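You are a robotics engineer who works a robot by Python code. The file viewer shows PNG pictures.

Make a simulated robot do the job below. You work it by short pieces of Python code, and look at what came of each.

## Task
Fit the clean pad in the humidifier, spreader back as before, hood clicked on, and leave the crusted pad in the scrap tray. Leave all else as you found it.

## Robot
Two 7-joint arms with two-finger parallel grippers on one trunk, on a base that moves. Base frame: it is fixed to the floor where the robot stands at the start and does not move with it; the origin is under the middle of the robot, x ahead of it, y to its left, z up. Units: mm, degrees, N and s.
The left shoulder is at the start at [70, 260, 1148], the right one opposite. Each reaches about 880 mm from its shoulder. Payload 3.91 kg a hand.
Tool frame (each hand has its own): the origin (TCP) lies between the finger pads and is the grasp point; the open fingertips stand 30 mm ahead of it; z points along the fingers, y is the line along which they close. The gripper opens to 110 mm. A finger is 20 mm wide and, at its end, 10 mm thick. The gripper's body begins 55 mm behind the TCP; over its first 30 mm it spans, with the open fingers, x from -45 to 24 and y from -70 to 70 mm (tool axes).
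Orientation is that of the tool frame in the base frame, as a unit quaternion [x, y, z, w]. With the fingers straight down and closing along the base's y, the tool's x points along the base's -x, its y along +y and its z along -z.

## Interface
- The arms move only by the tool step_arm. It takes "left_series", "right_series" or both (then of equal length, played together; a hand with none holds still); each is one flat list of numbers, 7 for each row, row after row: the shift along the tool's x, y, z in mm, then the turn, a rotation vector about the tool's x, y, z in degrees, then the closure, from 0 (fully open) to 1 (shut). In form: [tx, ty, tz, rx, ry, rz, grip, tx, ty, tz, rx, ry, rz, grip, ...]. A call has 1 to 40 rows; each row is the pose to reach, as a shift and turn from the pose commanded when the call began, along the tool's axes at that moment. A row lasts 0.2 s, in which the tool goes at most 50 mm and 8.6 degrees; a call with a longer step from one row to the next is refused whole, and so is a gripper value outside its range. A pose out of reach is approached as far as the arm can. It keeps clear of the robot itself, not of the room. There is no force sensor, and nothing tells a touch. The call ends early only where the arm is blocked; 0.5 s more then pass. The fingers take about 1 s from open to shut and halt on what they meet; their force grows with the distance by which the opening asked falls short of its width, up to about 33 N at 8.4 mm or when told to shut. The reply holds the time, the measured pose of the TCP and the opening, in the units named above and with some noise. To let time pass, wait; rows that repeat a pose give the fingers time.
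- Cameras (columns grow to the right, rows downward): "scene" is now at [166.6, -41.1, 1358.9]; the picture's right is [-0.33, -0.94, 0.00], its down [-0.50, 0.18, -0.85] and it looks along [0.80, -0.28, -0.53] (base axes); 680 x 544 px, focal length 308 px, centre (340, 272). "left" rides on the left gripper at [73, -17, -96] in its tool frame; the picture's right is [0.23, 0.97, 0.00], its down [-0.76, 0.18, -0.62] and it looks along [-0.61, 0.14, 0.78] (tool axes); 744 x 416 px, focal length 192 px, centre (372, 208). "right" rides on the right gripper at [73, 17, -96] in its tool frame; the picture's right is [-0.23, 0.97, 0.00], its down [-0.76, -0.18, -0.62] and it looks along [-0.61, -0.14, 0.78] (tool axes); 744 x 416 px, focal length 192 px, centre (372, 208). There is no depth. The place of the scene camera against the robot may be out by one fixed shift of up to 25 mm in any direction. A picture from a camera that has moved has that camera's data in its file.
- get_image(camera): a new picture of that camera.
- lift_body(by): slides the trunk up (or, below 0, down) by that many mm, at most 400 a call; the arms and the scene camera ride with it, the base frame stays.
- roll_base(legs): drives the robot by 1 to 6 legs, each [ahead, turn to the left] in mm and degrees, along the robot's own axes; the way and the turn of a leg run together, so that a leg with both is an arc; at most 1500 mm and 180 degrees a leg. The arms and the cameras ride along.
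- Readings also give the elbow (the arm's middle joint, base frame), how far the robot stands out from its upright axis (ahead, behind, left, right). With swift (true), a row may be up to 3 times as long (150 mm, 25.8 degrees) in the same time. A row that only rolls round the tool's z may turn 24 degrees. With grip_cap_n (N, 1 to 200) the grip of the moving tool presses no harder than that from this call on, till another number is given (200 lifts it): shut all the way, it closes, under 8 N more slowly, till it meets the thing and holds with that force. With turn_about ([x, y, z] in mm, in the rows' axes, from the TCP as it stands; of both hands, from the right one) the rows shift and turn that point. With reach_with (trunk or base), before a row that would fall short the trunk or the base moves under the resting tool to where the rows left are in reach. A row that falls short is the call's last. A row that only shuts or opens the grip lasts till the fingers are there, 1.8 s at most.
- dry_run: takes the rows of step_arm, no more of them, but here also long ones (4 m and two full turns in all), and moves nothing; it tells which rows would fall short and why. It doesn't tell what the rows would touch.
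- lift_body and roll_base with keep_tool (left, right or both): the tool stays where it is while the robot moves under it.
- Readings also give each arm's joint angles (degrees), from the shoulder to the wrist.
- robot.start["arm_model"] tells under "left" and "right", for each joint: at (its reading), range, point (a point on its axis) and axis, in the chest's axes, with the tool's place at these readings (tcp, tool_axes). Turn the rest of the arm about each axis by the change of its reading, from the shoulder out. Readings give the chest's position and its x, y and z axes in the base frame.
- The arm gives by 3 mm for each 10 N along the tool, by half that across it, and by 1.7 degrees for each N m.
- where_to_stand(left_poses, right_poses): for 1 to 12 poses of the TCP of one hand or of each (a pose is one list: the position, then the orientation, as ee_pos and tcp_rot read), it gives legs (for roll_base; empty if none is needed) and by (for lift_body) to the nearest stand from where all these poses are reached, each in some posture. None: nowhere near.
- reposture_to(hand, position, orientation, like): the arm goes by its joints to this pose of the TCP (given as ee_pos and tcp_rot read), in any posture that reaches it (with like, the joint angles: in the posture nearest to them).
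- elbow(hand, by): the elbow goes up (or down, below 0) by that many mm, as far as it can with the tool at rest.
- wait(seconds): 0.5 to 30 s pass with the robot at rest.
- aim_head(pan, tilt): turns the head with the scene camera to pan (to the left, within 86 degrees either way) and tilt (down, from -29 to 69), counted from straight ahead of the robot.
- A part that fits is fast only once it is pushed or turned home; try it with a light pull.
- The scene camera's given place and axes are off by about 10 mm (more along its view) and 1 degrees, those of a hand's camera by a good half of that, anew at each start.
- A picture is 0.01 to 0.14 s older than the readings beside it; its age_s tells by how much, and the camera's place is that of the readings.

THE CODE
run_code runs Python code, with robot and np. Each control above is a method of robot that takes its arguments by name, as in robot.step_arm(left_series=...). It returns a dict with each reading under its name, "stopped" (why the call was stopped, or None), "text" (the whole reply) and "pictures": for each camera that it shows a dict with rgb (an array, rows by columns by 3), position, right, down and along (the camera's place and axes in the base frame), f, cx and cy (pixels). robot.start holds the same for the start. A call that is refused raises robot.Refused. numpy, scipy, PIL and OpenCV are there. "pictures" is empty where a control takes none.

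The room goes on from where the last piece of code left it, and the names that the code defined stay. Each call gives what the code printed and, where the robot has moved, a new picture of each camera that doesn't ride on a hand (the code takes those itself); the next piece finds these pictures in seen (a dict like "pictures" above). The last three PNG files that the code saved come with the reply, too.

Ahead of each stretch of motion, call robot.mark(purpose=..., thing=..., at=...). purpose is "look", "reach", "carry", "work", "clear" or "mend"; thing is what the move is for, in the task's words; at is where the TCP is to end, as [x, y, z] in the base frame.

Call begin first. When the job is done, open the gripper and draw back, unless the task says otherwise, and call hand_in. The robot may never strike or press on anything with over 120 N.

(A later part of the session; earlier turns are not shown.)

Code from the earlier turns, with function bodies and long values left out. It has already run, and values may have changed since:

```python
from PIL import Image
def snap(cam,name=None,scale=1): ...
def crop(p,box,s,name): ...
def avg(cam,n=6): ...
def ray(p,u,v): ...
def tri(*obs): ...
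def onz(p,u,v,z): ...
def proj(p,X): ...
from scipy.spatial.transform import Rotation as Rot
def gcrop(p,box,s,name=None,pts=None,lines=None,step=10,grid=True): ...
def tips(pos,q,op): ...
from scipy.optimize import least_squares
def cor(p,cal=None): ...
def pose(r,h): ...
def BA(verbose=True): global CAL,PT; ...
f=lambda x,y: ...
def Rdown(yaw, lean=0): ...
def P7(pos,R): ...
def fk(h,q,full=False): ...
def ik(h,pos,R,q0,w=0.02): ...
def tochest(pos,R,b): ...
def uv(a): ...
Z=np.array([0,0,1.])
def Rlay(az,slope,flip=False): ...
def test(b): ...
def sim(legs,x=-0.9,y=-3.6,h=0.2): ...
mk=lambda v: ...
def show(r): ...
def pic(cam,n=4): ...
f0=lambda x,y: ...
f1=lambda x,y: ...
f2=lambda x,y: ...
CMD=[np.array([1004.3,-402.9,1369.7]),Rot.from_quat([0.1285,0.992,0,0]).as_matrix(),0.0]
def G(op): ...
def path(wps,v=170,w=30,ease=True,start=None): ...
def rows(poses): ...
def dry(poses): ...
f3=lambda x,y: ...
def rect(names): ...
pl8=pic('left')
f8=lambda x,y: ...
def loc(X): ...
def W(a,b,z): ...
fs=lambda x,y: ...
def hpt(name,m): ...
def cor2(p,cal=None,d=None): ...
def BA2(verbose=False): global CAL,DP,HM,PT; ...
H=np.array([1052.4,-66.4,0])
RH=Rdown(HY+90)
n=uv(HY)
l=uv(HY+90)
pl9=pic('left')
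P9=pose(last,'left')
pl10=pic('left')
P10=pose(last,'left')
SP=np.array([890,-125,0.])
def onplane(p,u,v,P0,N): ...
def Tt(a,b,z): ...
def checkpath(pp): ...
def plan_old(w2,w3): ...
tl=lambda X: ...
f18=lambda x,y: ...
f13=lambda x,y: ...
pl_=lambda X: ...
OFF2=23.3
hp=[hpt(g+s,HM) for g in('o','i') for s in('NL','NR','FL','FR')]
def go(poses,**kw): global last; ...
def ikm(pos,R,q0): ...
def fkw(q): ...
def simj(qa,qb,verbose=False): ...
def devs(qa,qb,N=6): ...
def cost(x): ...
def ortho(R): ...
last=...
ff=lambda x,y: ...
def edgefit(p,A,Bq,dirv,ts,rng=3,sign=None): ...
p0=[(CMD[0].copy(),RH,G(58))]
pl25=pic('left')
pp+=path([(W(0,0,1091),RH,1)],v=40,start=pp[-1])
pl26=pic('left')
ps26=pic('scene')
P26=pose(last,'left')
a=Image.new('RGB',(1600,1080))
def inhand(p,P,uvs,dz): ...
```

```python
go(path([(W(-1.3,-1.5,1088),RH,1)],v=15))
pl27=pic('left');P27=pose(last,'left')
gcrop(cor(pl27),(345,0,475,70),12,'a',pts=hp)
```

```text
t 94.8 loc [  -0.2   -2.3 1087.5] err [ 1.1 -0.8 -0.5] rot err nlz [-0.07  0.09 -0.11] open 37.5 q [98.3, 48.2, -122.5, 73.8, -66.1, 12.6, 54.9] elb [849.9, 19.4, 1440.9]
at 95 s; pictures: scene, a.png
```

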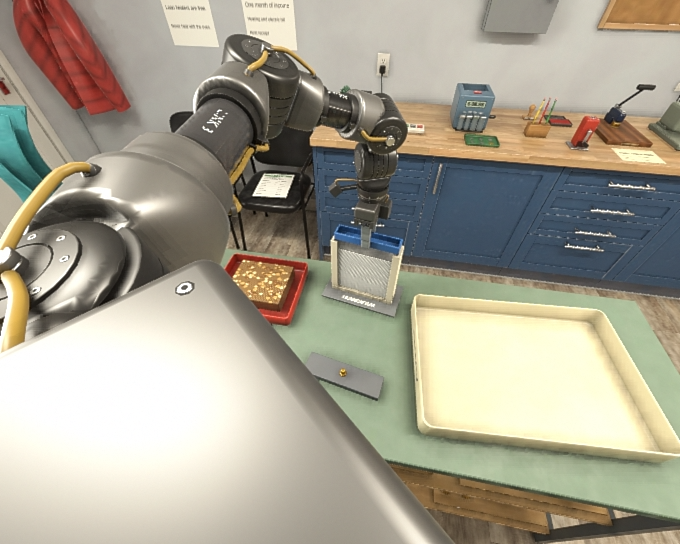

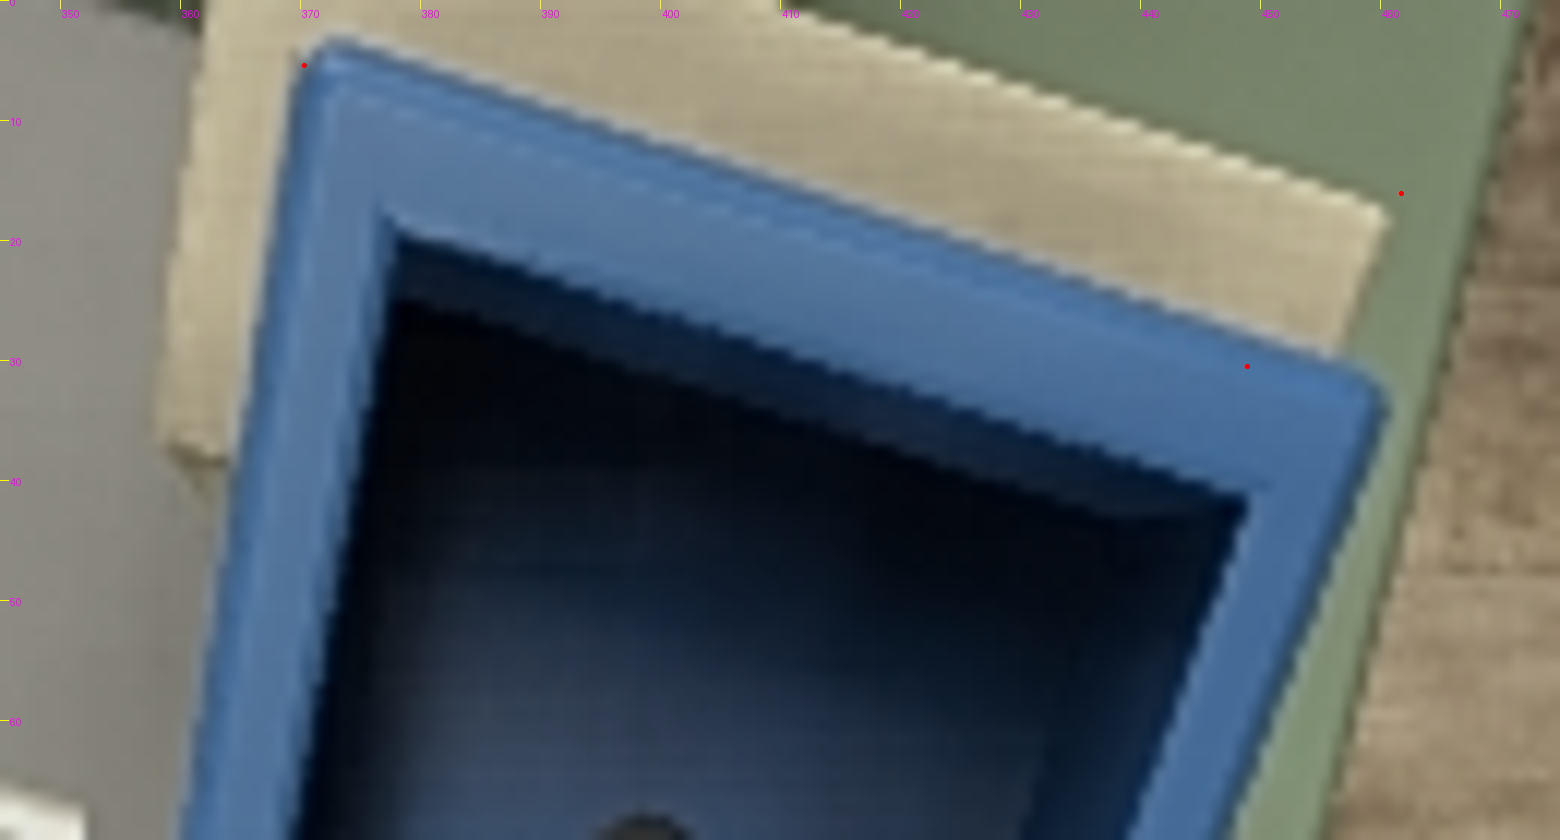

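```python
print('now post',[loc(onz(cor(pl27),345+x/12,y/12,1049.3)) for x,y in [(1391,208),(152,450)]])
for dz in(12,14): print('now spr',inhand(pl27,P27,[(460.8,31.8),(370.8,2.5),(377.3,18.5),(449.5,41.5)],dz))
```

```text
now post [array([  23.3,   91.7, 1049.3]), array([ -24. ,   73.7, 1049.3])]
now spr [array([  17.5,   83.3, 1075.5]), array([ -19.2,   83.4, 1075.5]), array([ -15.9,   79.8, 1075.5]), array([  14.4,   79.6, 1075.5])]
now spr [array([  18.2,   83.6, 1073.5]), array([ -19.3,   83.7, 1073.5]), array([ -15.8,   80. , 1073.5]), array([  15.1,   79.8, 1073.5])]
at 95 s; pictures: none, as the robot has not moved
```

```python
go(path([(W(-1.2,-1.3,1057),RH,1)],v=25))
pl28=pic('left');ps28=pic('scene');P28=pose(last,'left')
a=Image.new('RGB',(1600,1080));a.paste(gcrop(pl9,(300,0,500,270),4),(0,0));a.paste(gcrop(cor(pl28),(300,0,500,270),4),(800,0));a.save('a.png')
gcrop(cor(ps28),(315,195,425,325),9,'b',pts=hp)
```

```text
t 97.2 loc [  -1.1   -2.1 1064.9] err [ 0.1 -0.8  7.9] rot err nlz [-0.29 -0.37 -0.11] open 37.5 q [95.0, 47.7, -122.1, 71.9, -63.5, 11.7, 54.5] elb [852.7, 20.1, 1421.0]
at 97 s; pictures: scene, a.png, b.png
```

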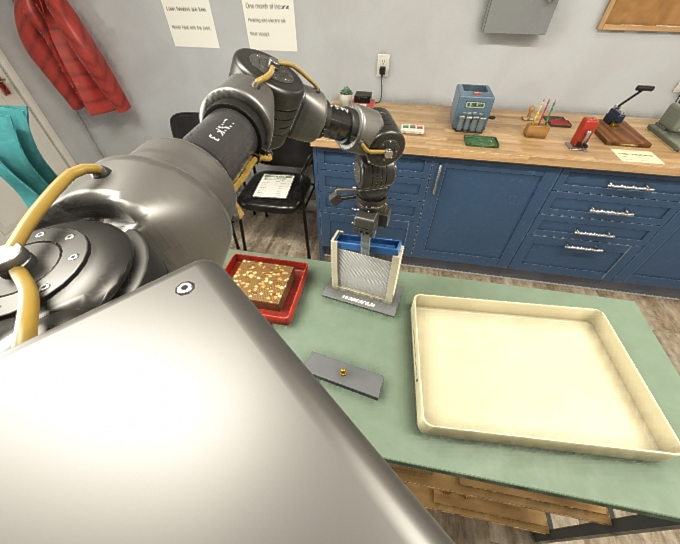

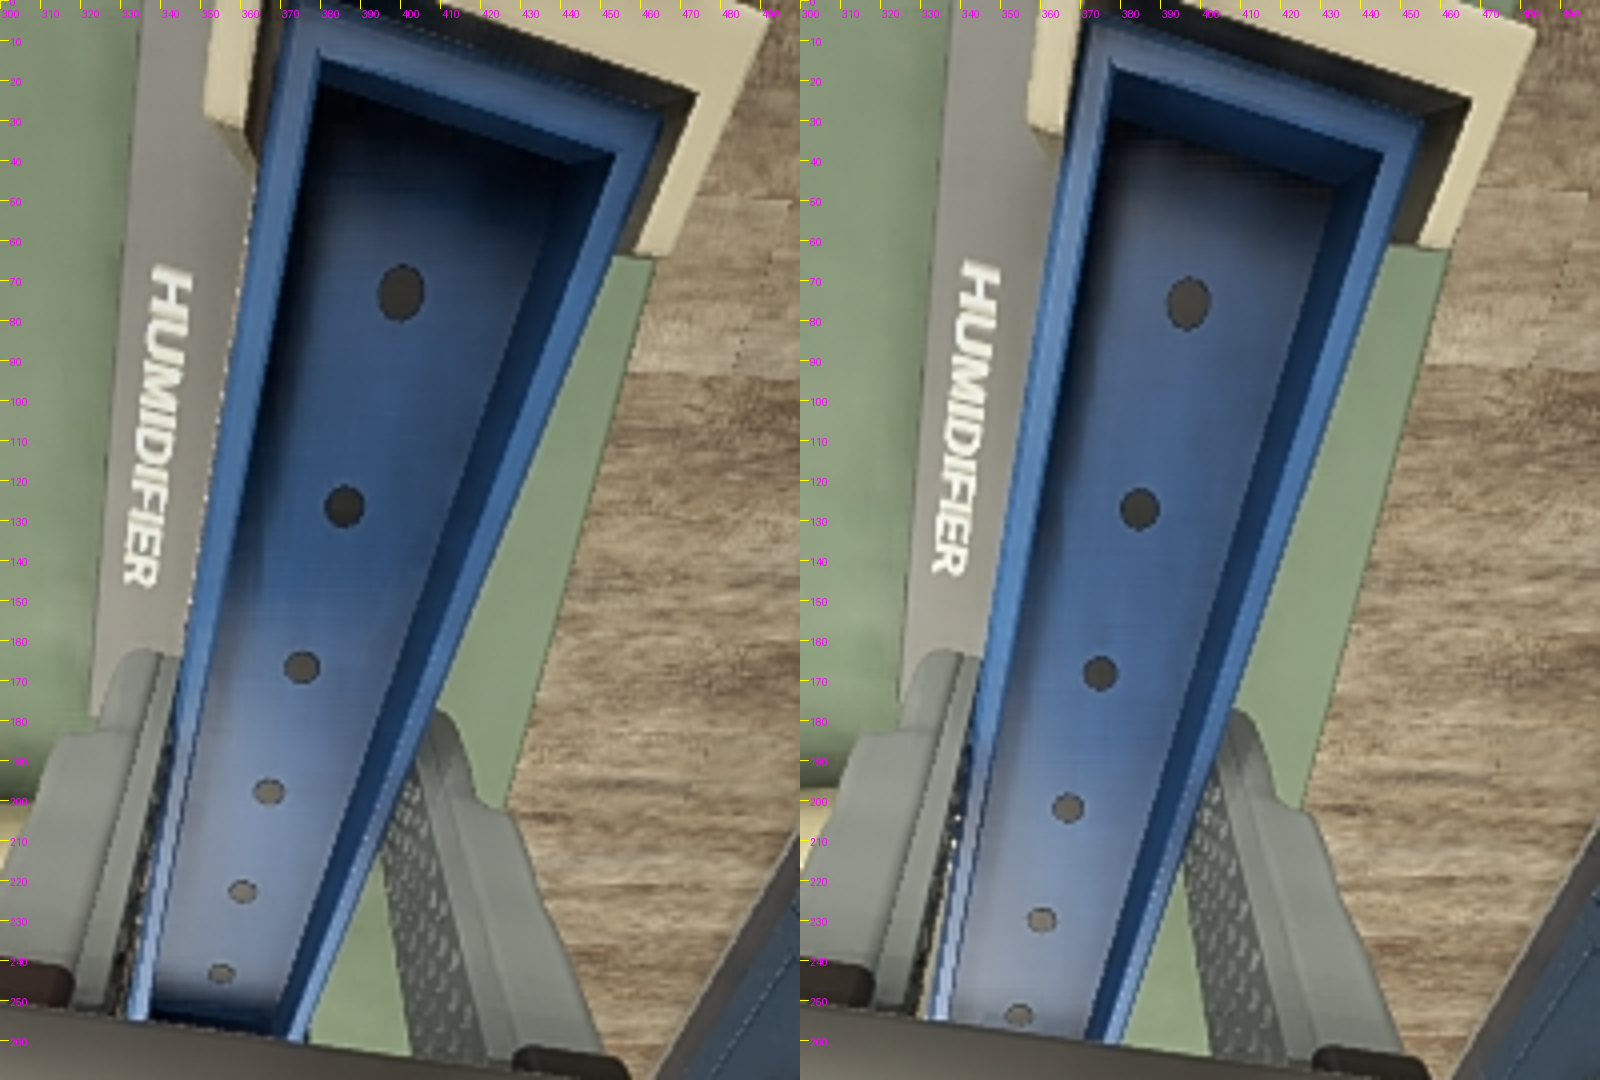

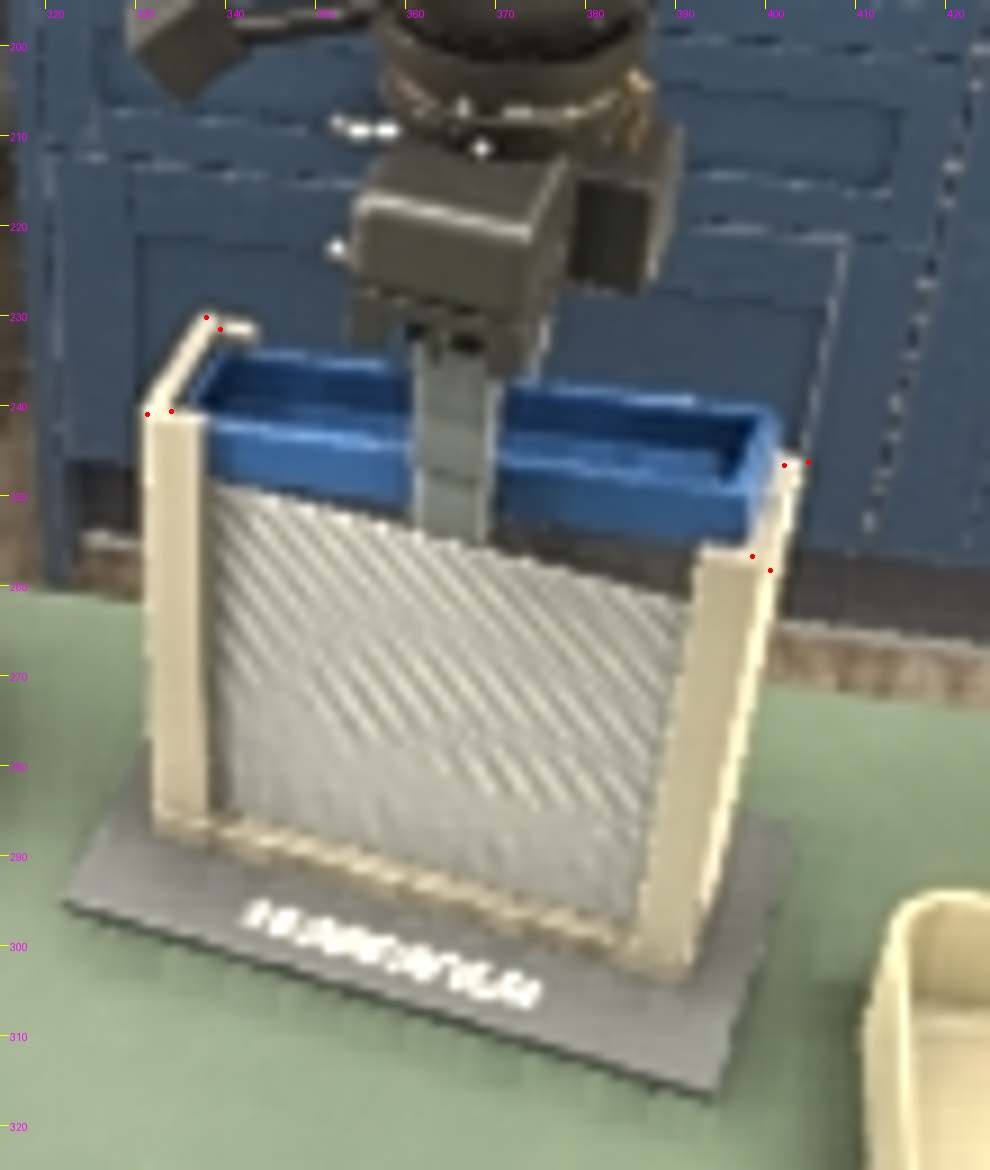

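```python
robot.mark(purpose='mend',thing='spreader',at=[1052,-66,1057])
go(path([(W(-1.2,-1.3,1065.5),RH,1)],v=25))
pl29=pic('left');ps29=pic('scene');P29=pose(last,'left')
c8=cor2(pl8)
print('slot',[loc(onz(c8,*f8(x,y)[1:],1049.3)) for (x,y) in [(459,153),(773,248),(299,1246),(484,1275)]])
for z in(1048,1046,1044):
  print(z,[loc(onz(c8,*f8(x,y)[1:],z)) for (x,y) in [(470,175),(758,260),(310,1232),(481,1261)]])
gcrop(pl8,(330,185,385,225),24,'a',step=5)
gcrop(cor(ps29),(375,230,415,270),24,'b',step=5)
gcrop(cor(pl29),(340,0,500,270),5,'c')
```

```text
t 98.5 loc [  -1.7   -2.8 1066.2] err [-0.5 -1.5  0.7] rot err nlz [-0.07  0.09 -0.11] open 37.5 q [95.3, 47.7, -122.0, 72.2, -64.1, 11.9, 54.5] elb [851.3, 20.2, 1424.0]
slot [array([ -20.2,   86.1, 1049.3]), array([  19.8,   86.1, 1049.3]), array([ -20.2,  -86.3, 1049.3]), array([  19.8,  -85.6, 1049.3])]
1048 [array([ -18.5,   84.5, 1048. ]), array([  18.6,   84.7, 1048. ]), array([ -18.4,  -83. , 1048. ]), array([  18.5,  -83. , 1048. ])]
1046 [array([ -18.6,   84.7, 1046. ]), array([  19. ,   84.8, 1046. ]), array([ -18.4,  -84.6, 1046. ]), array([  18.9,  -84.5, 1046. ])]
1044 [array([ -18.7,   84.9, 1044. ]), array([  19.3,   84.9, 1044. ]), array([ -18.5,  -86.3, 1044. ]), array([  19.2,  -86.1, 1044. ])]
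at 98 s; pictures: scene, a.png, b.png, c.png
```

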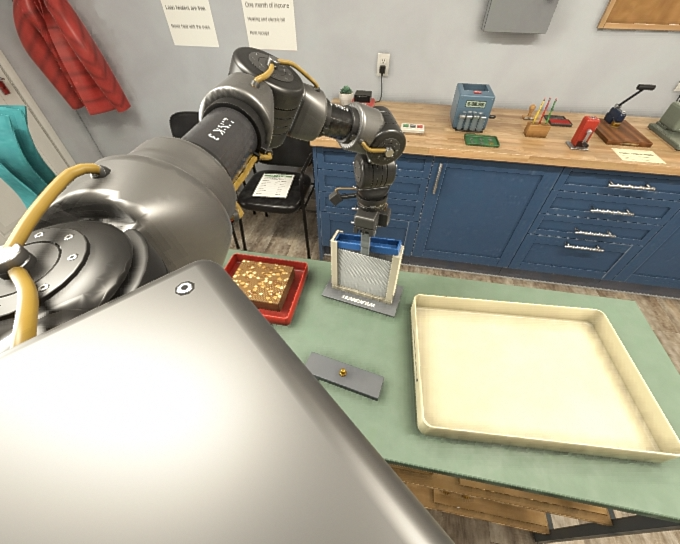

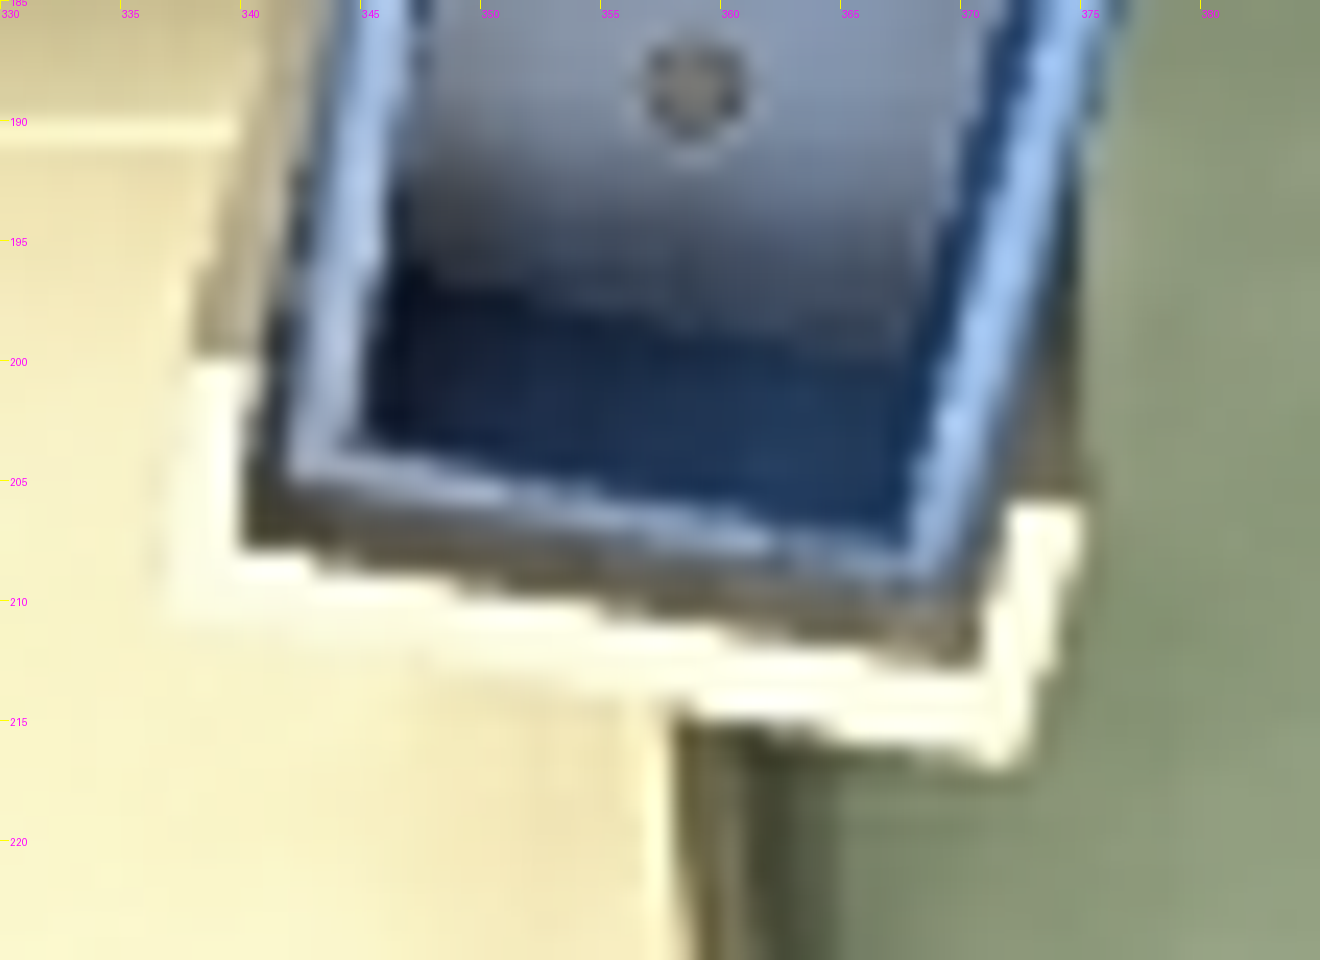

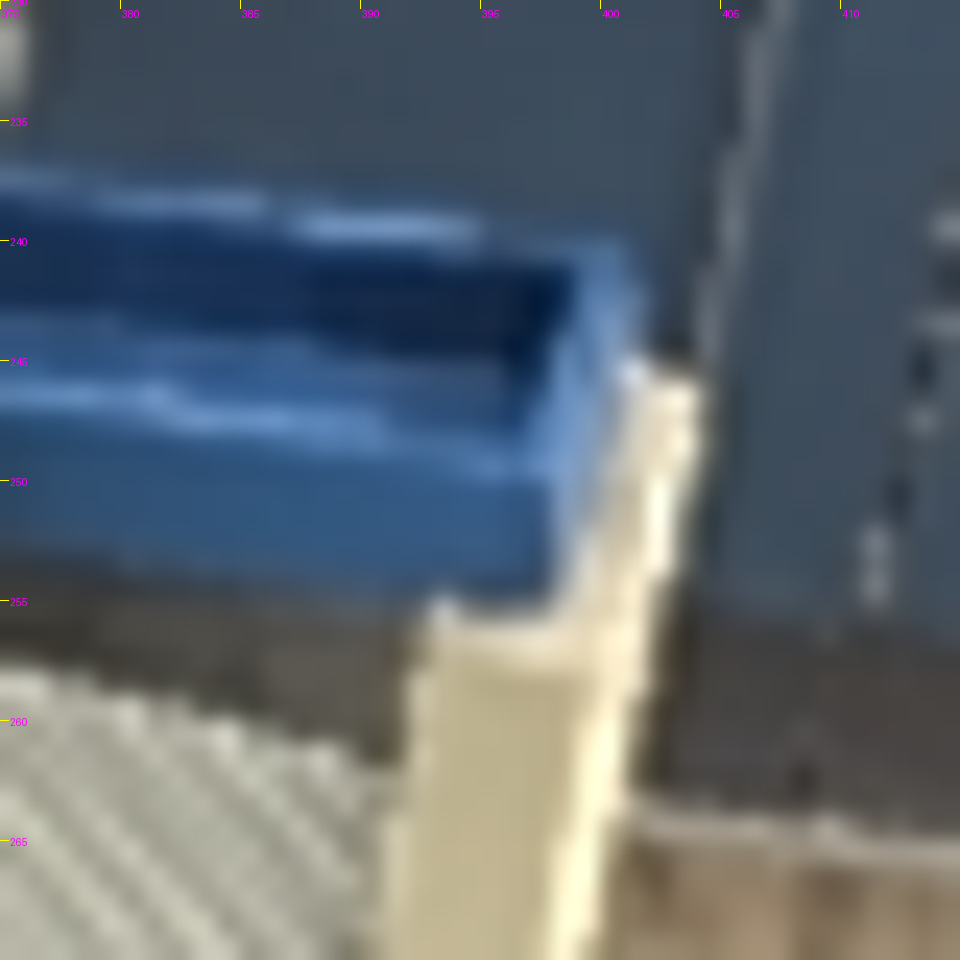

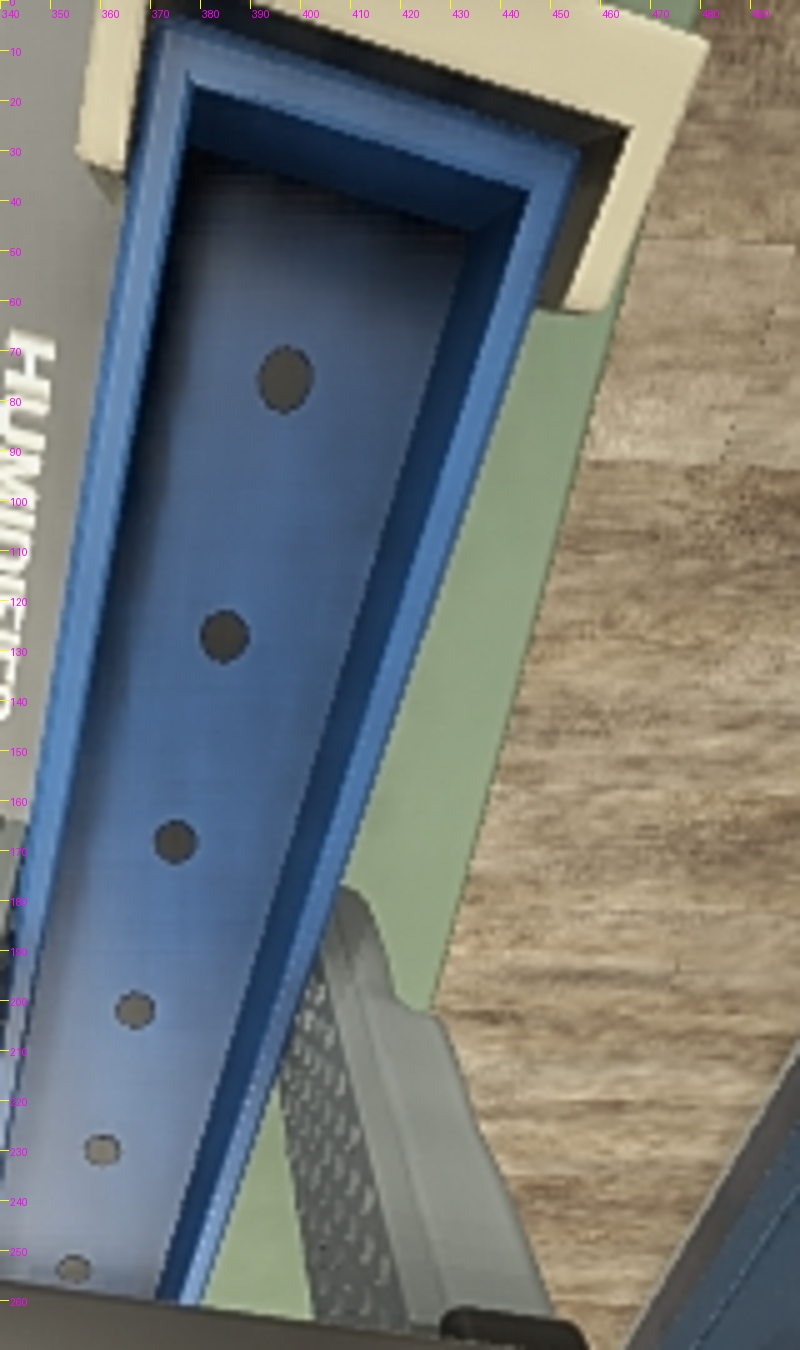

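```python
def centroid(p,u,v,r):
    g=p['rgb'].astype(float);s=g[...,2]-g[...,0]
    for it in range(3):
        yy,xx=np.mgrid[int(v-r):int(v+r)+2,int(u-r):int(u+r)+2];d=np.hypot(xx+.5-u,yy+.5-v);S_=s[yy,xx]
        bg=np.median(S_[(d>r*.85)&(d<r*1.1)]);w=np.clip(bg-S_-0.2*(bg-S_[d<1.5].mean()),0,None)*(d<r)
        u,v=((xx+.5)*w).sum()/w.sum(),((yy+.5)*w).sum()/w.sum()
    return u,v
rs=[10,8,6.5,6,5.5,5]
h8=[centroid(pl8,290+x/6,y/6,r*0.75) for (x,y),r in zip([(569,400),(526,597),(491,762),(461,903),(435,1025),(414,1132)],rs)]
h29=[centroid(pl29,340+x/5,y/5,r) for (x,y),r in zip([(286,379),(224,636),(175,842),(135,1010),(102,1150),(74,1270)],rs)]
h27=[centroid(pl27,300+(x-800)/4,y/4,r) for (x,y),r in zip([(1193,299),(1140,506),(1100,663),(1069,786),(1044,884),(1023,964)],rs)]
h9=[centroid(pl9,300+x/4,y/4,r) for (x,y),r in zip([(401,293),(344,507),(302,667),(269,792),(242,891),(221,974)],rs)]
Bm=np.array([n,l,Z]).T
def SPp(pose6,X): return H+Bm@(pose6[:3]+Rot.from_rotvec(pose6[3:],degrees=True).apply(X))
# spreader frame: origin at centre of the top face
views=[(cor2(pl8),h8,[(f8(488,220)[1:],'iNL'),(f8(717,290)[1:],'iFL'),(f8(470,175)[1:],'oNL'),(f8(758,260)[1:],'oFL'),((341.9,205.3),'oNR'),((370.2,210),'oFR'),((345,203.3),'iNR'),((367.7,207),'iFR')]),
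(cor(pl9),h9,[((379.8,14.3),'iNL'),((454,38.5),'iFL'),((466.2,29),'oFL')]),
(cor(pl27),h27,[((377.3,18.5),'iNL'),((449.5,41.5),'iFL'),((461,31.8),'oFL'),((370.8,2.5),'oNL')]),
(cor(pl29),h29,[((378,16),'iNL'),((446.4,38.4),'iFL'),((456.6,30),'oFL')])]
def mp(k,m):
    a,b=(m[0],m[1]) if k[0]=='o' else (m[0]-m[2],m[1]-m[3])
    return np.array([a*(1 if k[1]=='F' else -1),b*(1 if k[2]=='L' else -1),0])
def resS(x):
    m=x[:6];r=[]
    for i,(c,hs,cs_) in enumerate(views):
        P=x[6+6*i:12+6*i]
        for j,uvh in enumerate(hs): r+=list((proj(c,SPp(P,[0,(2.5-j)*m[4],-m[5]]))-uvh)/0.2)
        for uvc,k in cs_: r+=list((proj(c,SPp(P,mp(k,m)))-uvc)/0.5)
        r.append(P[4]/0.3)
    r+=[(x[6+2]-1046)/1,x[6+3]/0.2,(x[12+2]-1046)/1.2,(m[0]-18.75)/0.2]
    return np.array(r)
x0=np.r_[18.7,84.7,3,3.3,27,20,0,0,1046,0,0,0,0,0,1046,0,0,0,0,0,1076,0,0,0,0,0,1058,-9,0,0]
s=least_squares(resS,x0,loss='soft_l1');SM=s.x[:6];print(SM.round(2),s.cost);SPO=s.x[6:].reshape(-1,6);print(SPO.round(2))
print('post29',[loc(onz(cor(pl29),340+x/5,y/5,1049.3)) for x,y in [(633,128),(710,43),(76,160),(601,312)]])
# yaw of the base plate's front edge as the same pictures see it
for p in (pl9,pl27,pl29): print(edgefit(cor(p),W(-59,95,860.3),W(-59,-90,860.3),n,np.linspace(0,1,10),sign=1))
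```

```text
[18.58 84.66  3.34  3.63 26.04 15.04] 16.674807247232877
[[  -0.23    0.15 1045.72    0.03    0.1    -0.06]
 [   1.61    1.82 1045.88   -0.15   -0.02   -0.13]
 [  -0.87   -1.27 1075.1     0.02   -0.04   -0.14]
 [  -0.54    2.4  1059.98   -9.3     0.04   -0.27]]
post29 [array([  21. ,   87.5, 1049.3]), array([  24.4,   93.4, 1049.3]), array([ -23.8,   75.6, 1049.3]), array([  24.4,   75.9, 1049.3])]
[np.float64(0.6), np.float64(0.5), np.float64(0.6), np.float64(0.7), np.float64(0.5), np.float64(0.8), np.float64(0.3), np.float64(1.1), np.float64(0.2), np.float64(0.0)]
[np.float64(0.2), np.float64(-0.4), np.float64(-0.8), np.float64(-0.1), np.float64(-0.1), np.float64(-0.5), np.float64(-0.2), np.float64(-0.1), np.float64(-0.1), np.float64(-0.2)]
[np.float64(0.5), np.float64(0.4), np.float64(0.1), np.float64(0.7), np.float64(0.0), np.float64(0.3), np.float64(0.6), np.float64(0.7), np.float64(0.7), np.float64(0.5)]
at 98 s; pictures: none, as the robot has not moved
```

```python
def fitS(p,P0):
    c=cor(p);hs=[centroid(p,*proj(c,SPp(P0,[0,(2.5-j)*SM[4],-SM[5]])),rs[j]) for j in range(6)];return hs
def moveS(cur,C,dC,rv):
    Q=Rot.from_rotvec(Bm@np.array(rv,float),degrees=True).as_matrix()
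    return (C+Bm@np.array(dC,float)+Q@(cur[0]-C),Q@cur[1],1.0),C+Bm@np.array(dC,float)
C0=CMD[0]+Bm@[0,3.3,-17.6]
w1,C1=moveS(CMD,C0,[1.1,1.3,1.5],[0,0,0.3])
go(path([w1],v=10))
pl30=pic('left');ps30=pic('scene')
a=Image.new('RGB',(1600,1350));a.paste(gcrop(pl29,(340,0,500,270),5),(0,0));a.paste(gcrop(pl30,(340,0,500,270),5),(800,0));a.save('a.png')
gcrop(cor(ps30),(375,230,415,270),24,'b',step=5)
```

```text
t 99.5 loc [   0.7   -0.8 1067.1] err [ 0.8 -0.8  0.1] rot err nlz [-0.14  0.18  0.07] open 37.5 q [95.4, 47.7, -121.9, 71.8, -64.4, 12.1, 54.6] elb [851.3, 20.2, 1424.0]
at 99 s; pictures: scene, a.png, b.png
```

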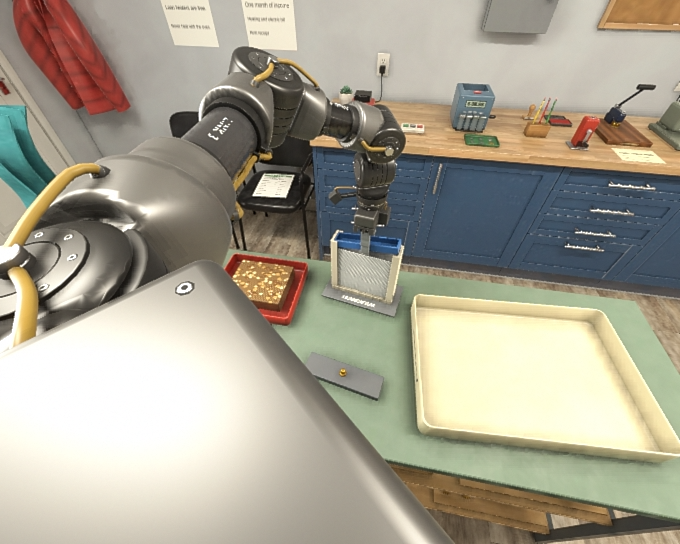

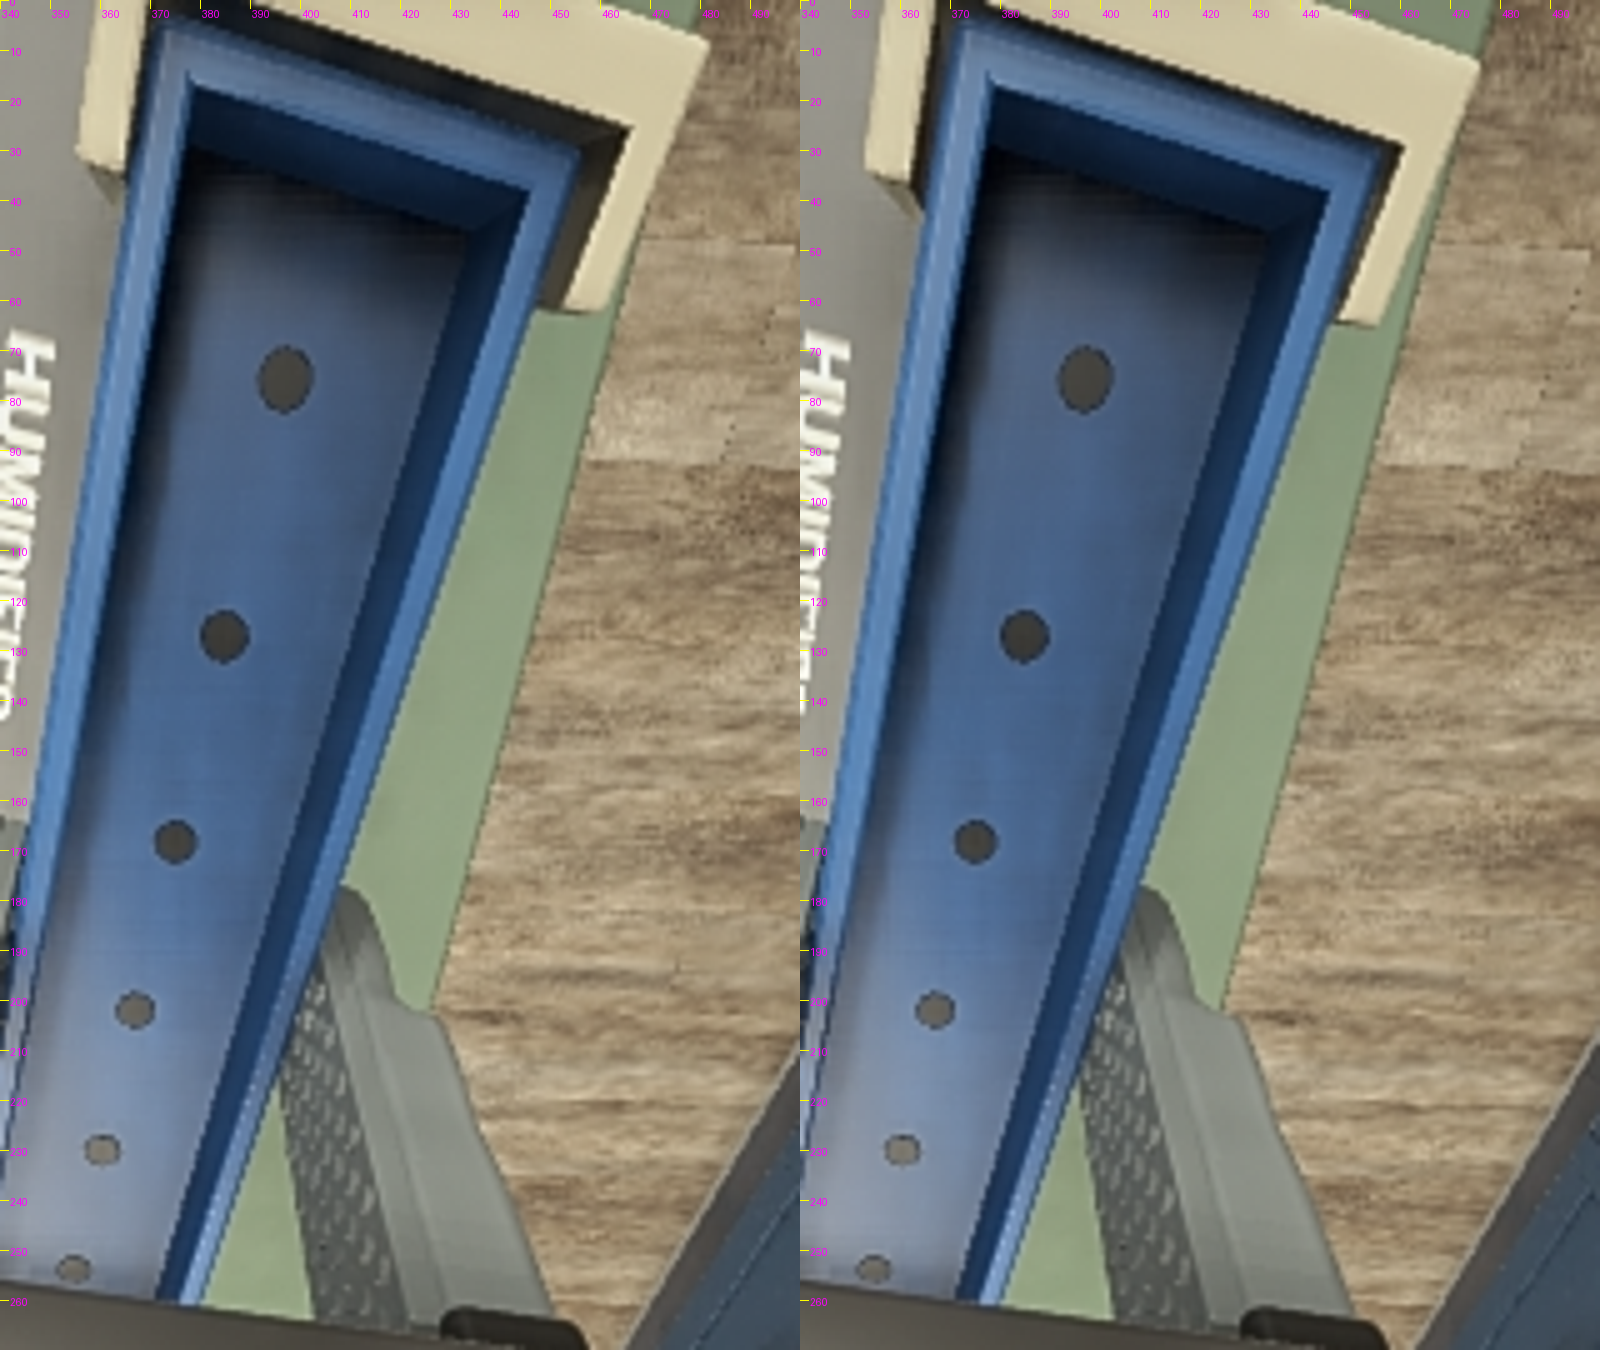

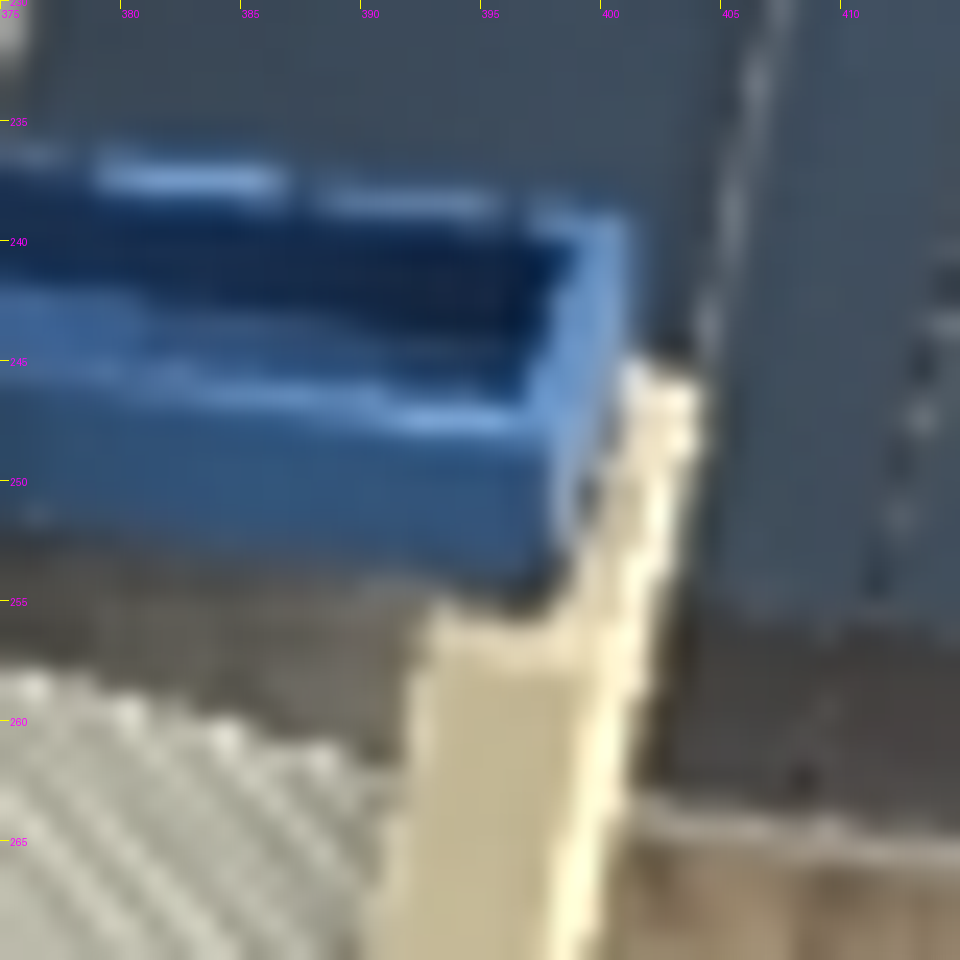

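```python
def postoff(p):
    c=cor(p)
    a=edgefit(c,W(-12,92.1,1049.3),W(18,92.1,1049.3),l,[.6,.8,1],sign=-1); b=edgefit(c,W(-12,86.1,1049.3),W(16,86.1,1049.3),l,[.4,.7,1],sign=1)
    d=edgefit(c,W(20,84,1049.3),W(20,77,1049.3),n,[0,.5,1],rng=2.5,sign=1); e=edgefit(c,W(-20,84,1049.3),W(-20,77,1049.3),n,[0,.5,1],rng=2.5,sign=-1)
    f=edgefit(c,W(-59,95,860.3),W(-59,-90,860.3),n,np.linspace(0,1,19),sign=1)
    f=np.array(f);k=np.polyfit(np.linspace(95,-90,19),f,1)
    print('l outer',np.array(a),'l inner',np.array(b),'n far',np.array(d),'n near',np.array(e),'plate yaw',round(-np.degrees(k[0]),2),'off',k[1].round(2))
def sprfit(p,P0):
    c=cor(p);hs=[centroid(p,*uvh,r) for uvh,r in zip(h29,rs)]
    def f(P):
        r=[]
        for j,uvh in enumerate(hs): r+=list((proj(c,SPp(P,[0,(2.5-j)*SM[4],-SM[5]]))-uvh)/0.2)
        return np.r_[r,(P[4]-0.2)/0.1]
    return least_squares(f,P0).x.round(2)
for p in (pl29,pl30): postoff(p);print(sprfit(p,SPO[3]))
```

```text
l outer [-0.7  0.9  2.2] l inner [1.4 1.3 1.4] n far [0.8 0.9 0.8] n near [0.4 0.3 0.2] plate yaw -0.04 off 0.26
[  -0.46    3.77 1059.86  -13.28    0.2    -0.68]
l outer [0.6 1.7 1.3] l inner [1.4 1.4 1.3] n far [0.5 0.5 0.7] n near [0.3 0.2 0.1] plate yaw -0.08 off 0.01
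[   1.06    5.11 1061.2   -14.02    0.2    -0.33]
at 99 s; pictures: none, as the robot has not moved
```

```python
w2,C2=moveS(CMD,C1,[-0.5,-0.2,-4.5],[3.3,0,-0.1])
go(path([w2],v=15,w=5))
pl31=pic('left');ps31=pic('scene')
a=Image.new('RGB',(1600,1350));a.paste(gcrop(pl30,(340,0,500,270),5),(0,0));a.paste(gcrop(pl31,(340,0,500,270),5),(800,0));a.save('a.png')
gcrop(cor(ps31),(315,195,425,325),9,'b')
```

```text
t 101.0 loc [   1.    -1.6 1065.4] err [ 1.5 -0.4  3.1] rot err nlz [-0.56 -0.33  0.25] open 37.8 q [95.1, 46.0, -122.5, 71.1, -65.7, 10.7, 55.4] elb [855.4, 9.3, 1425.9]
at 101 s; pictures: scene, a.png, b.png
```

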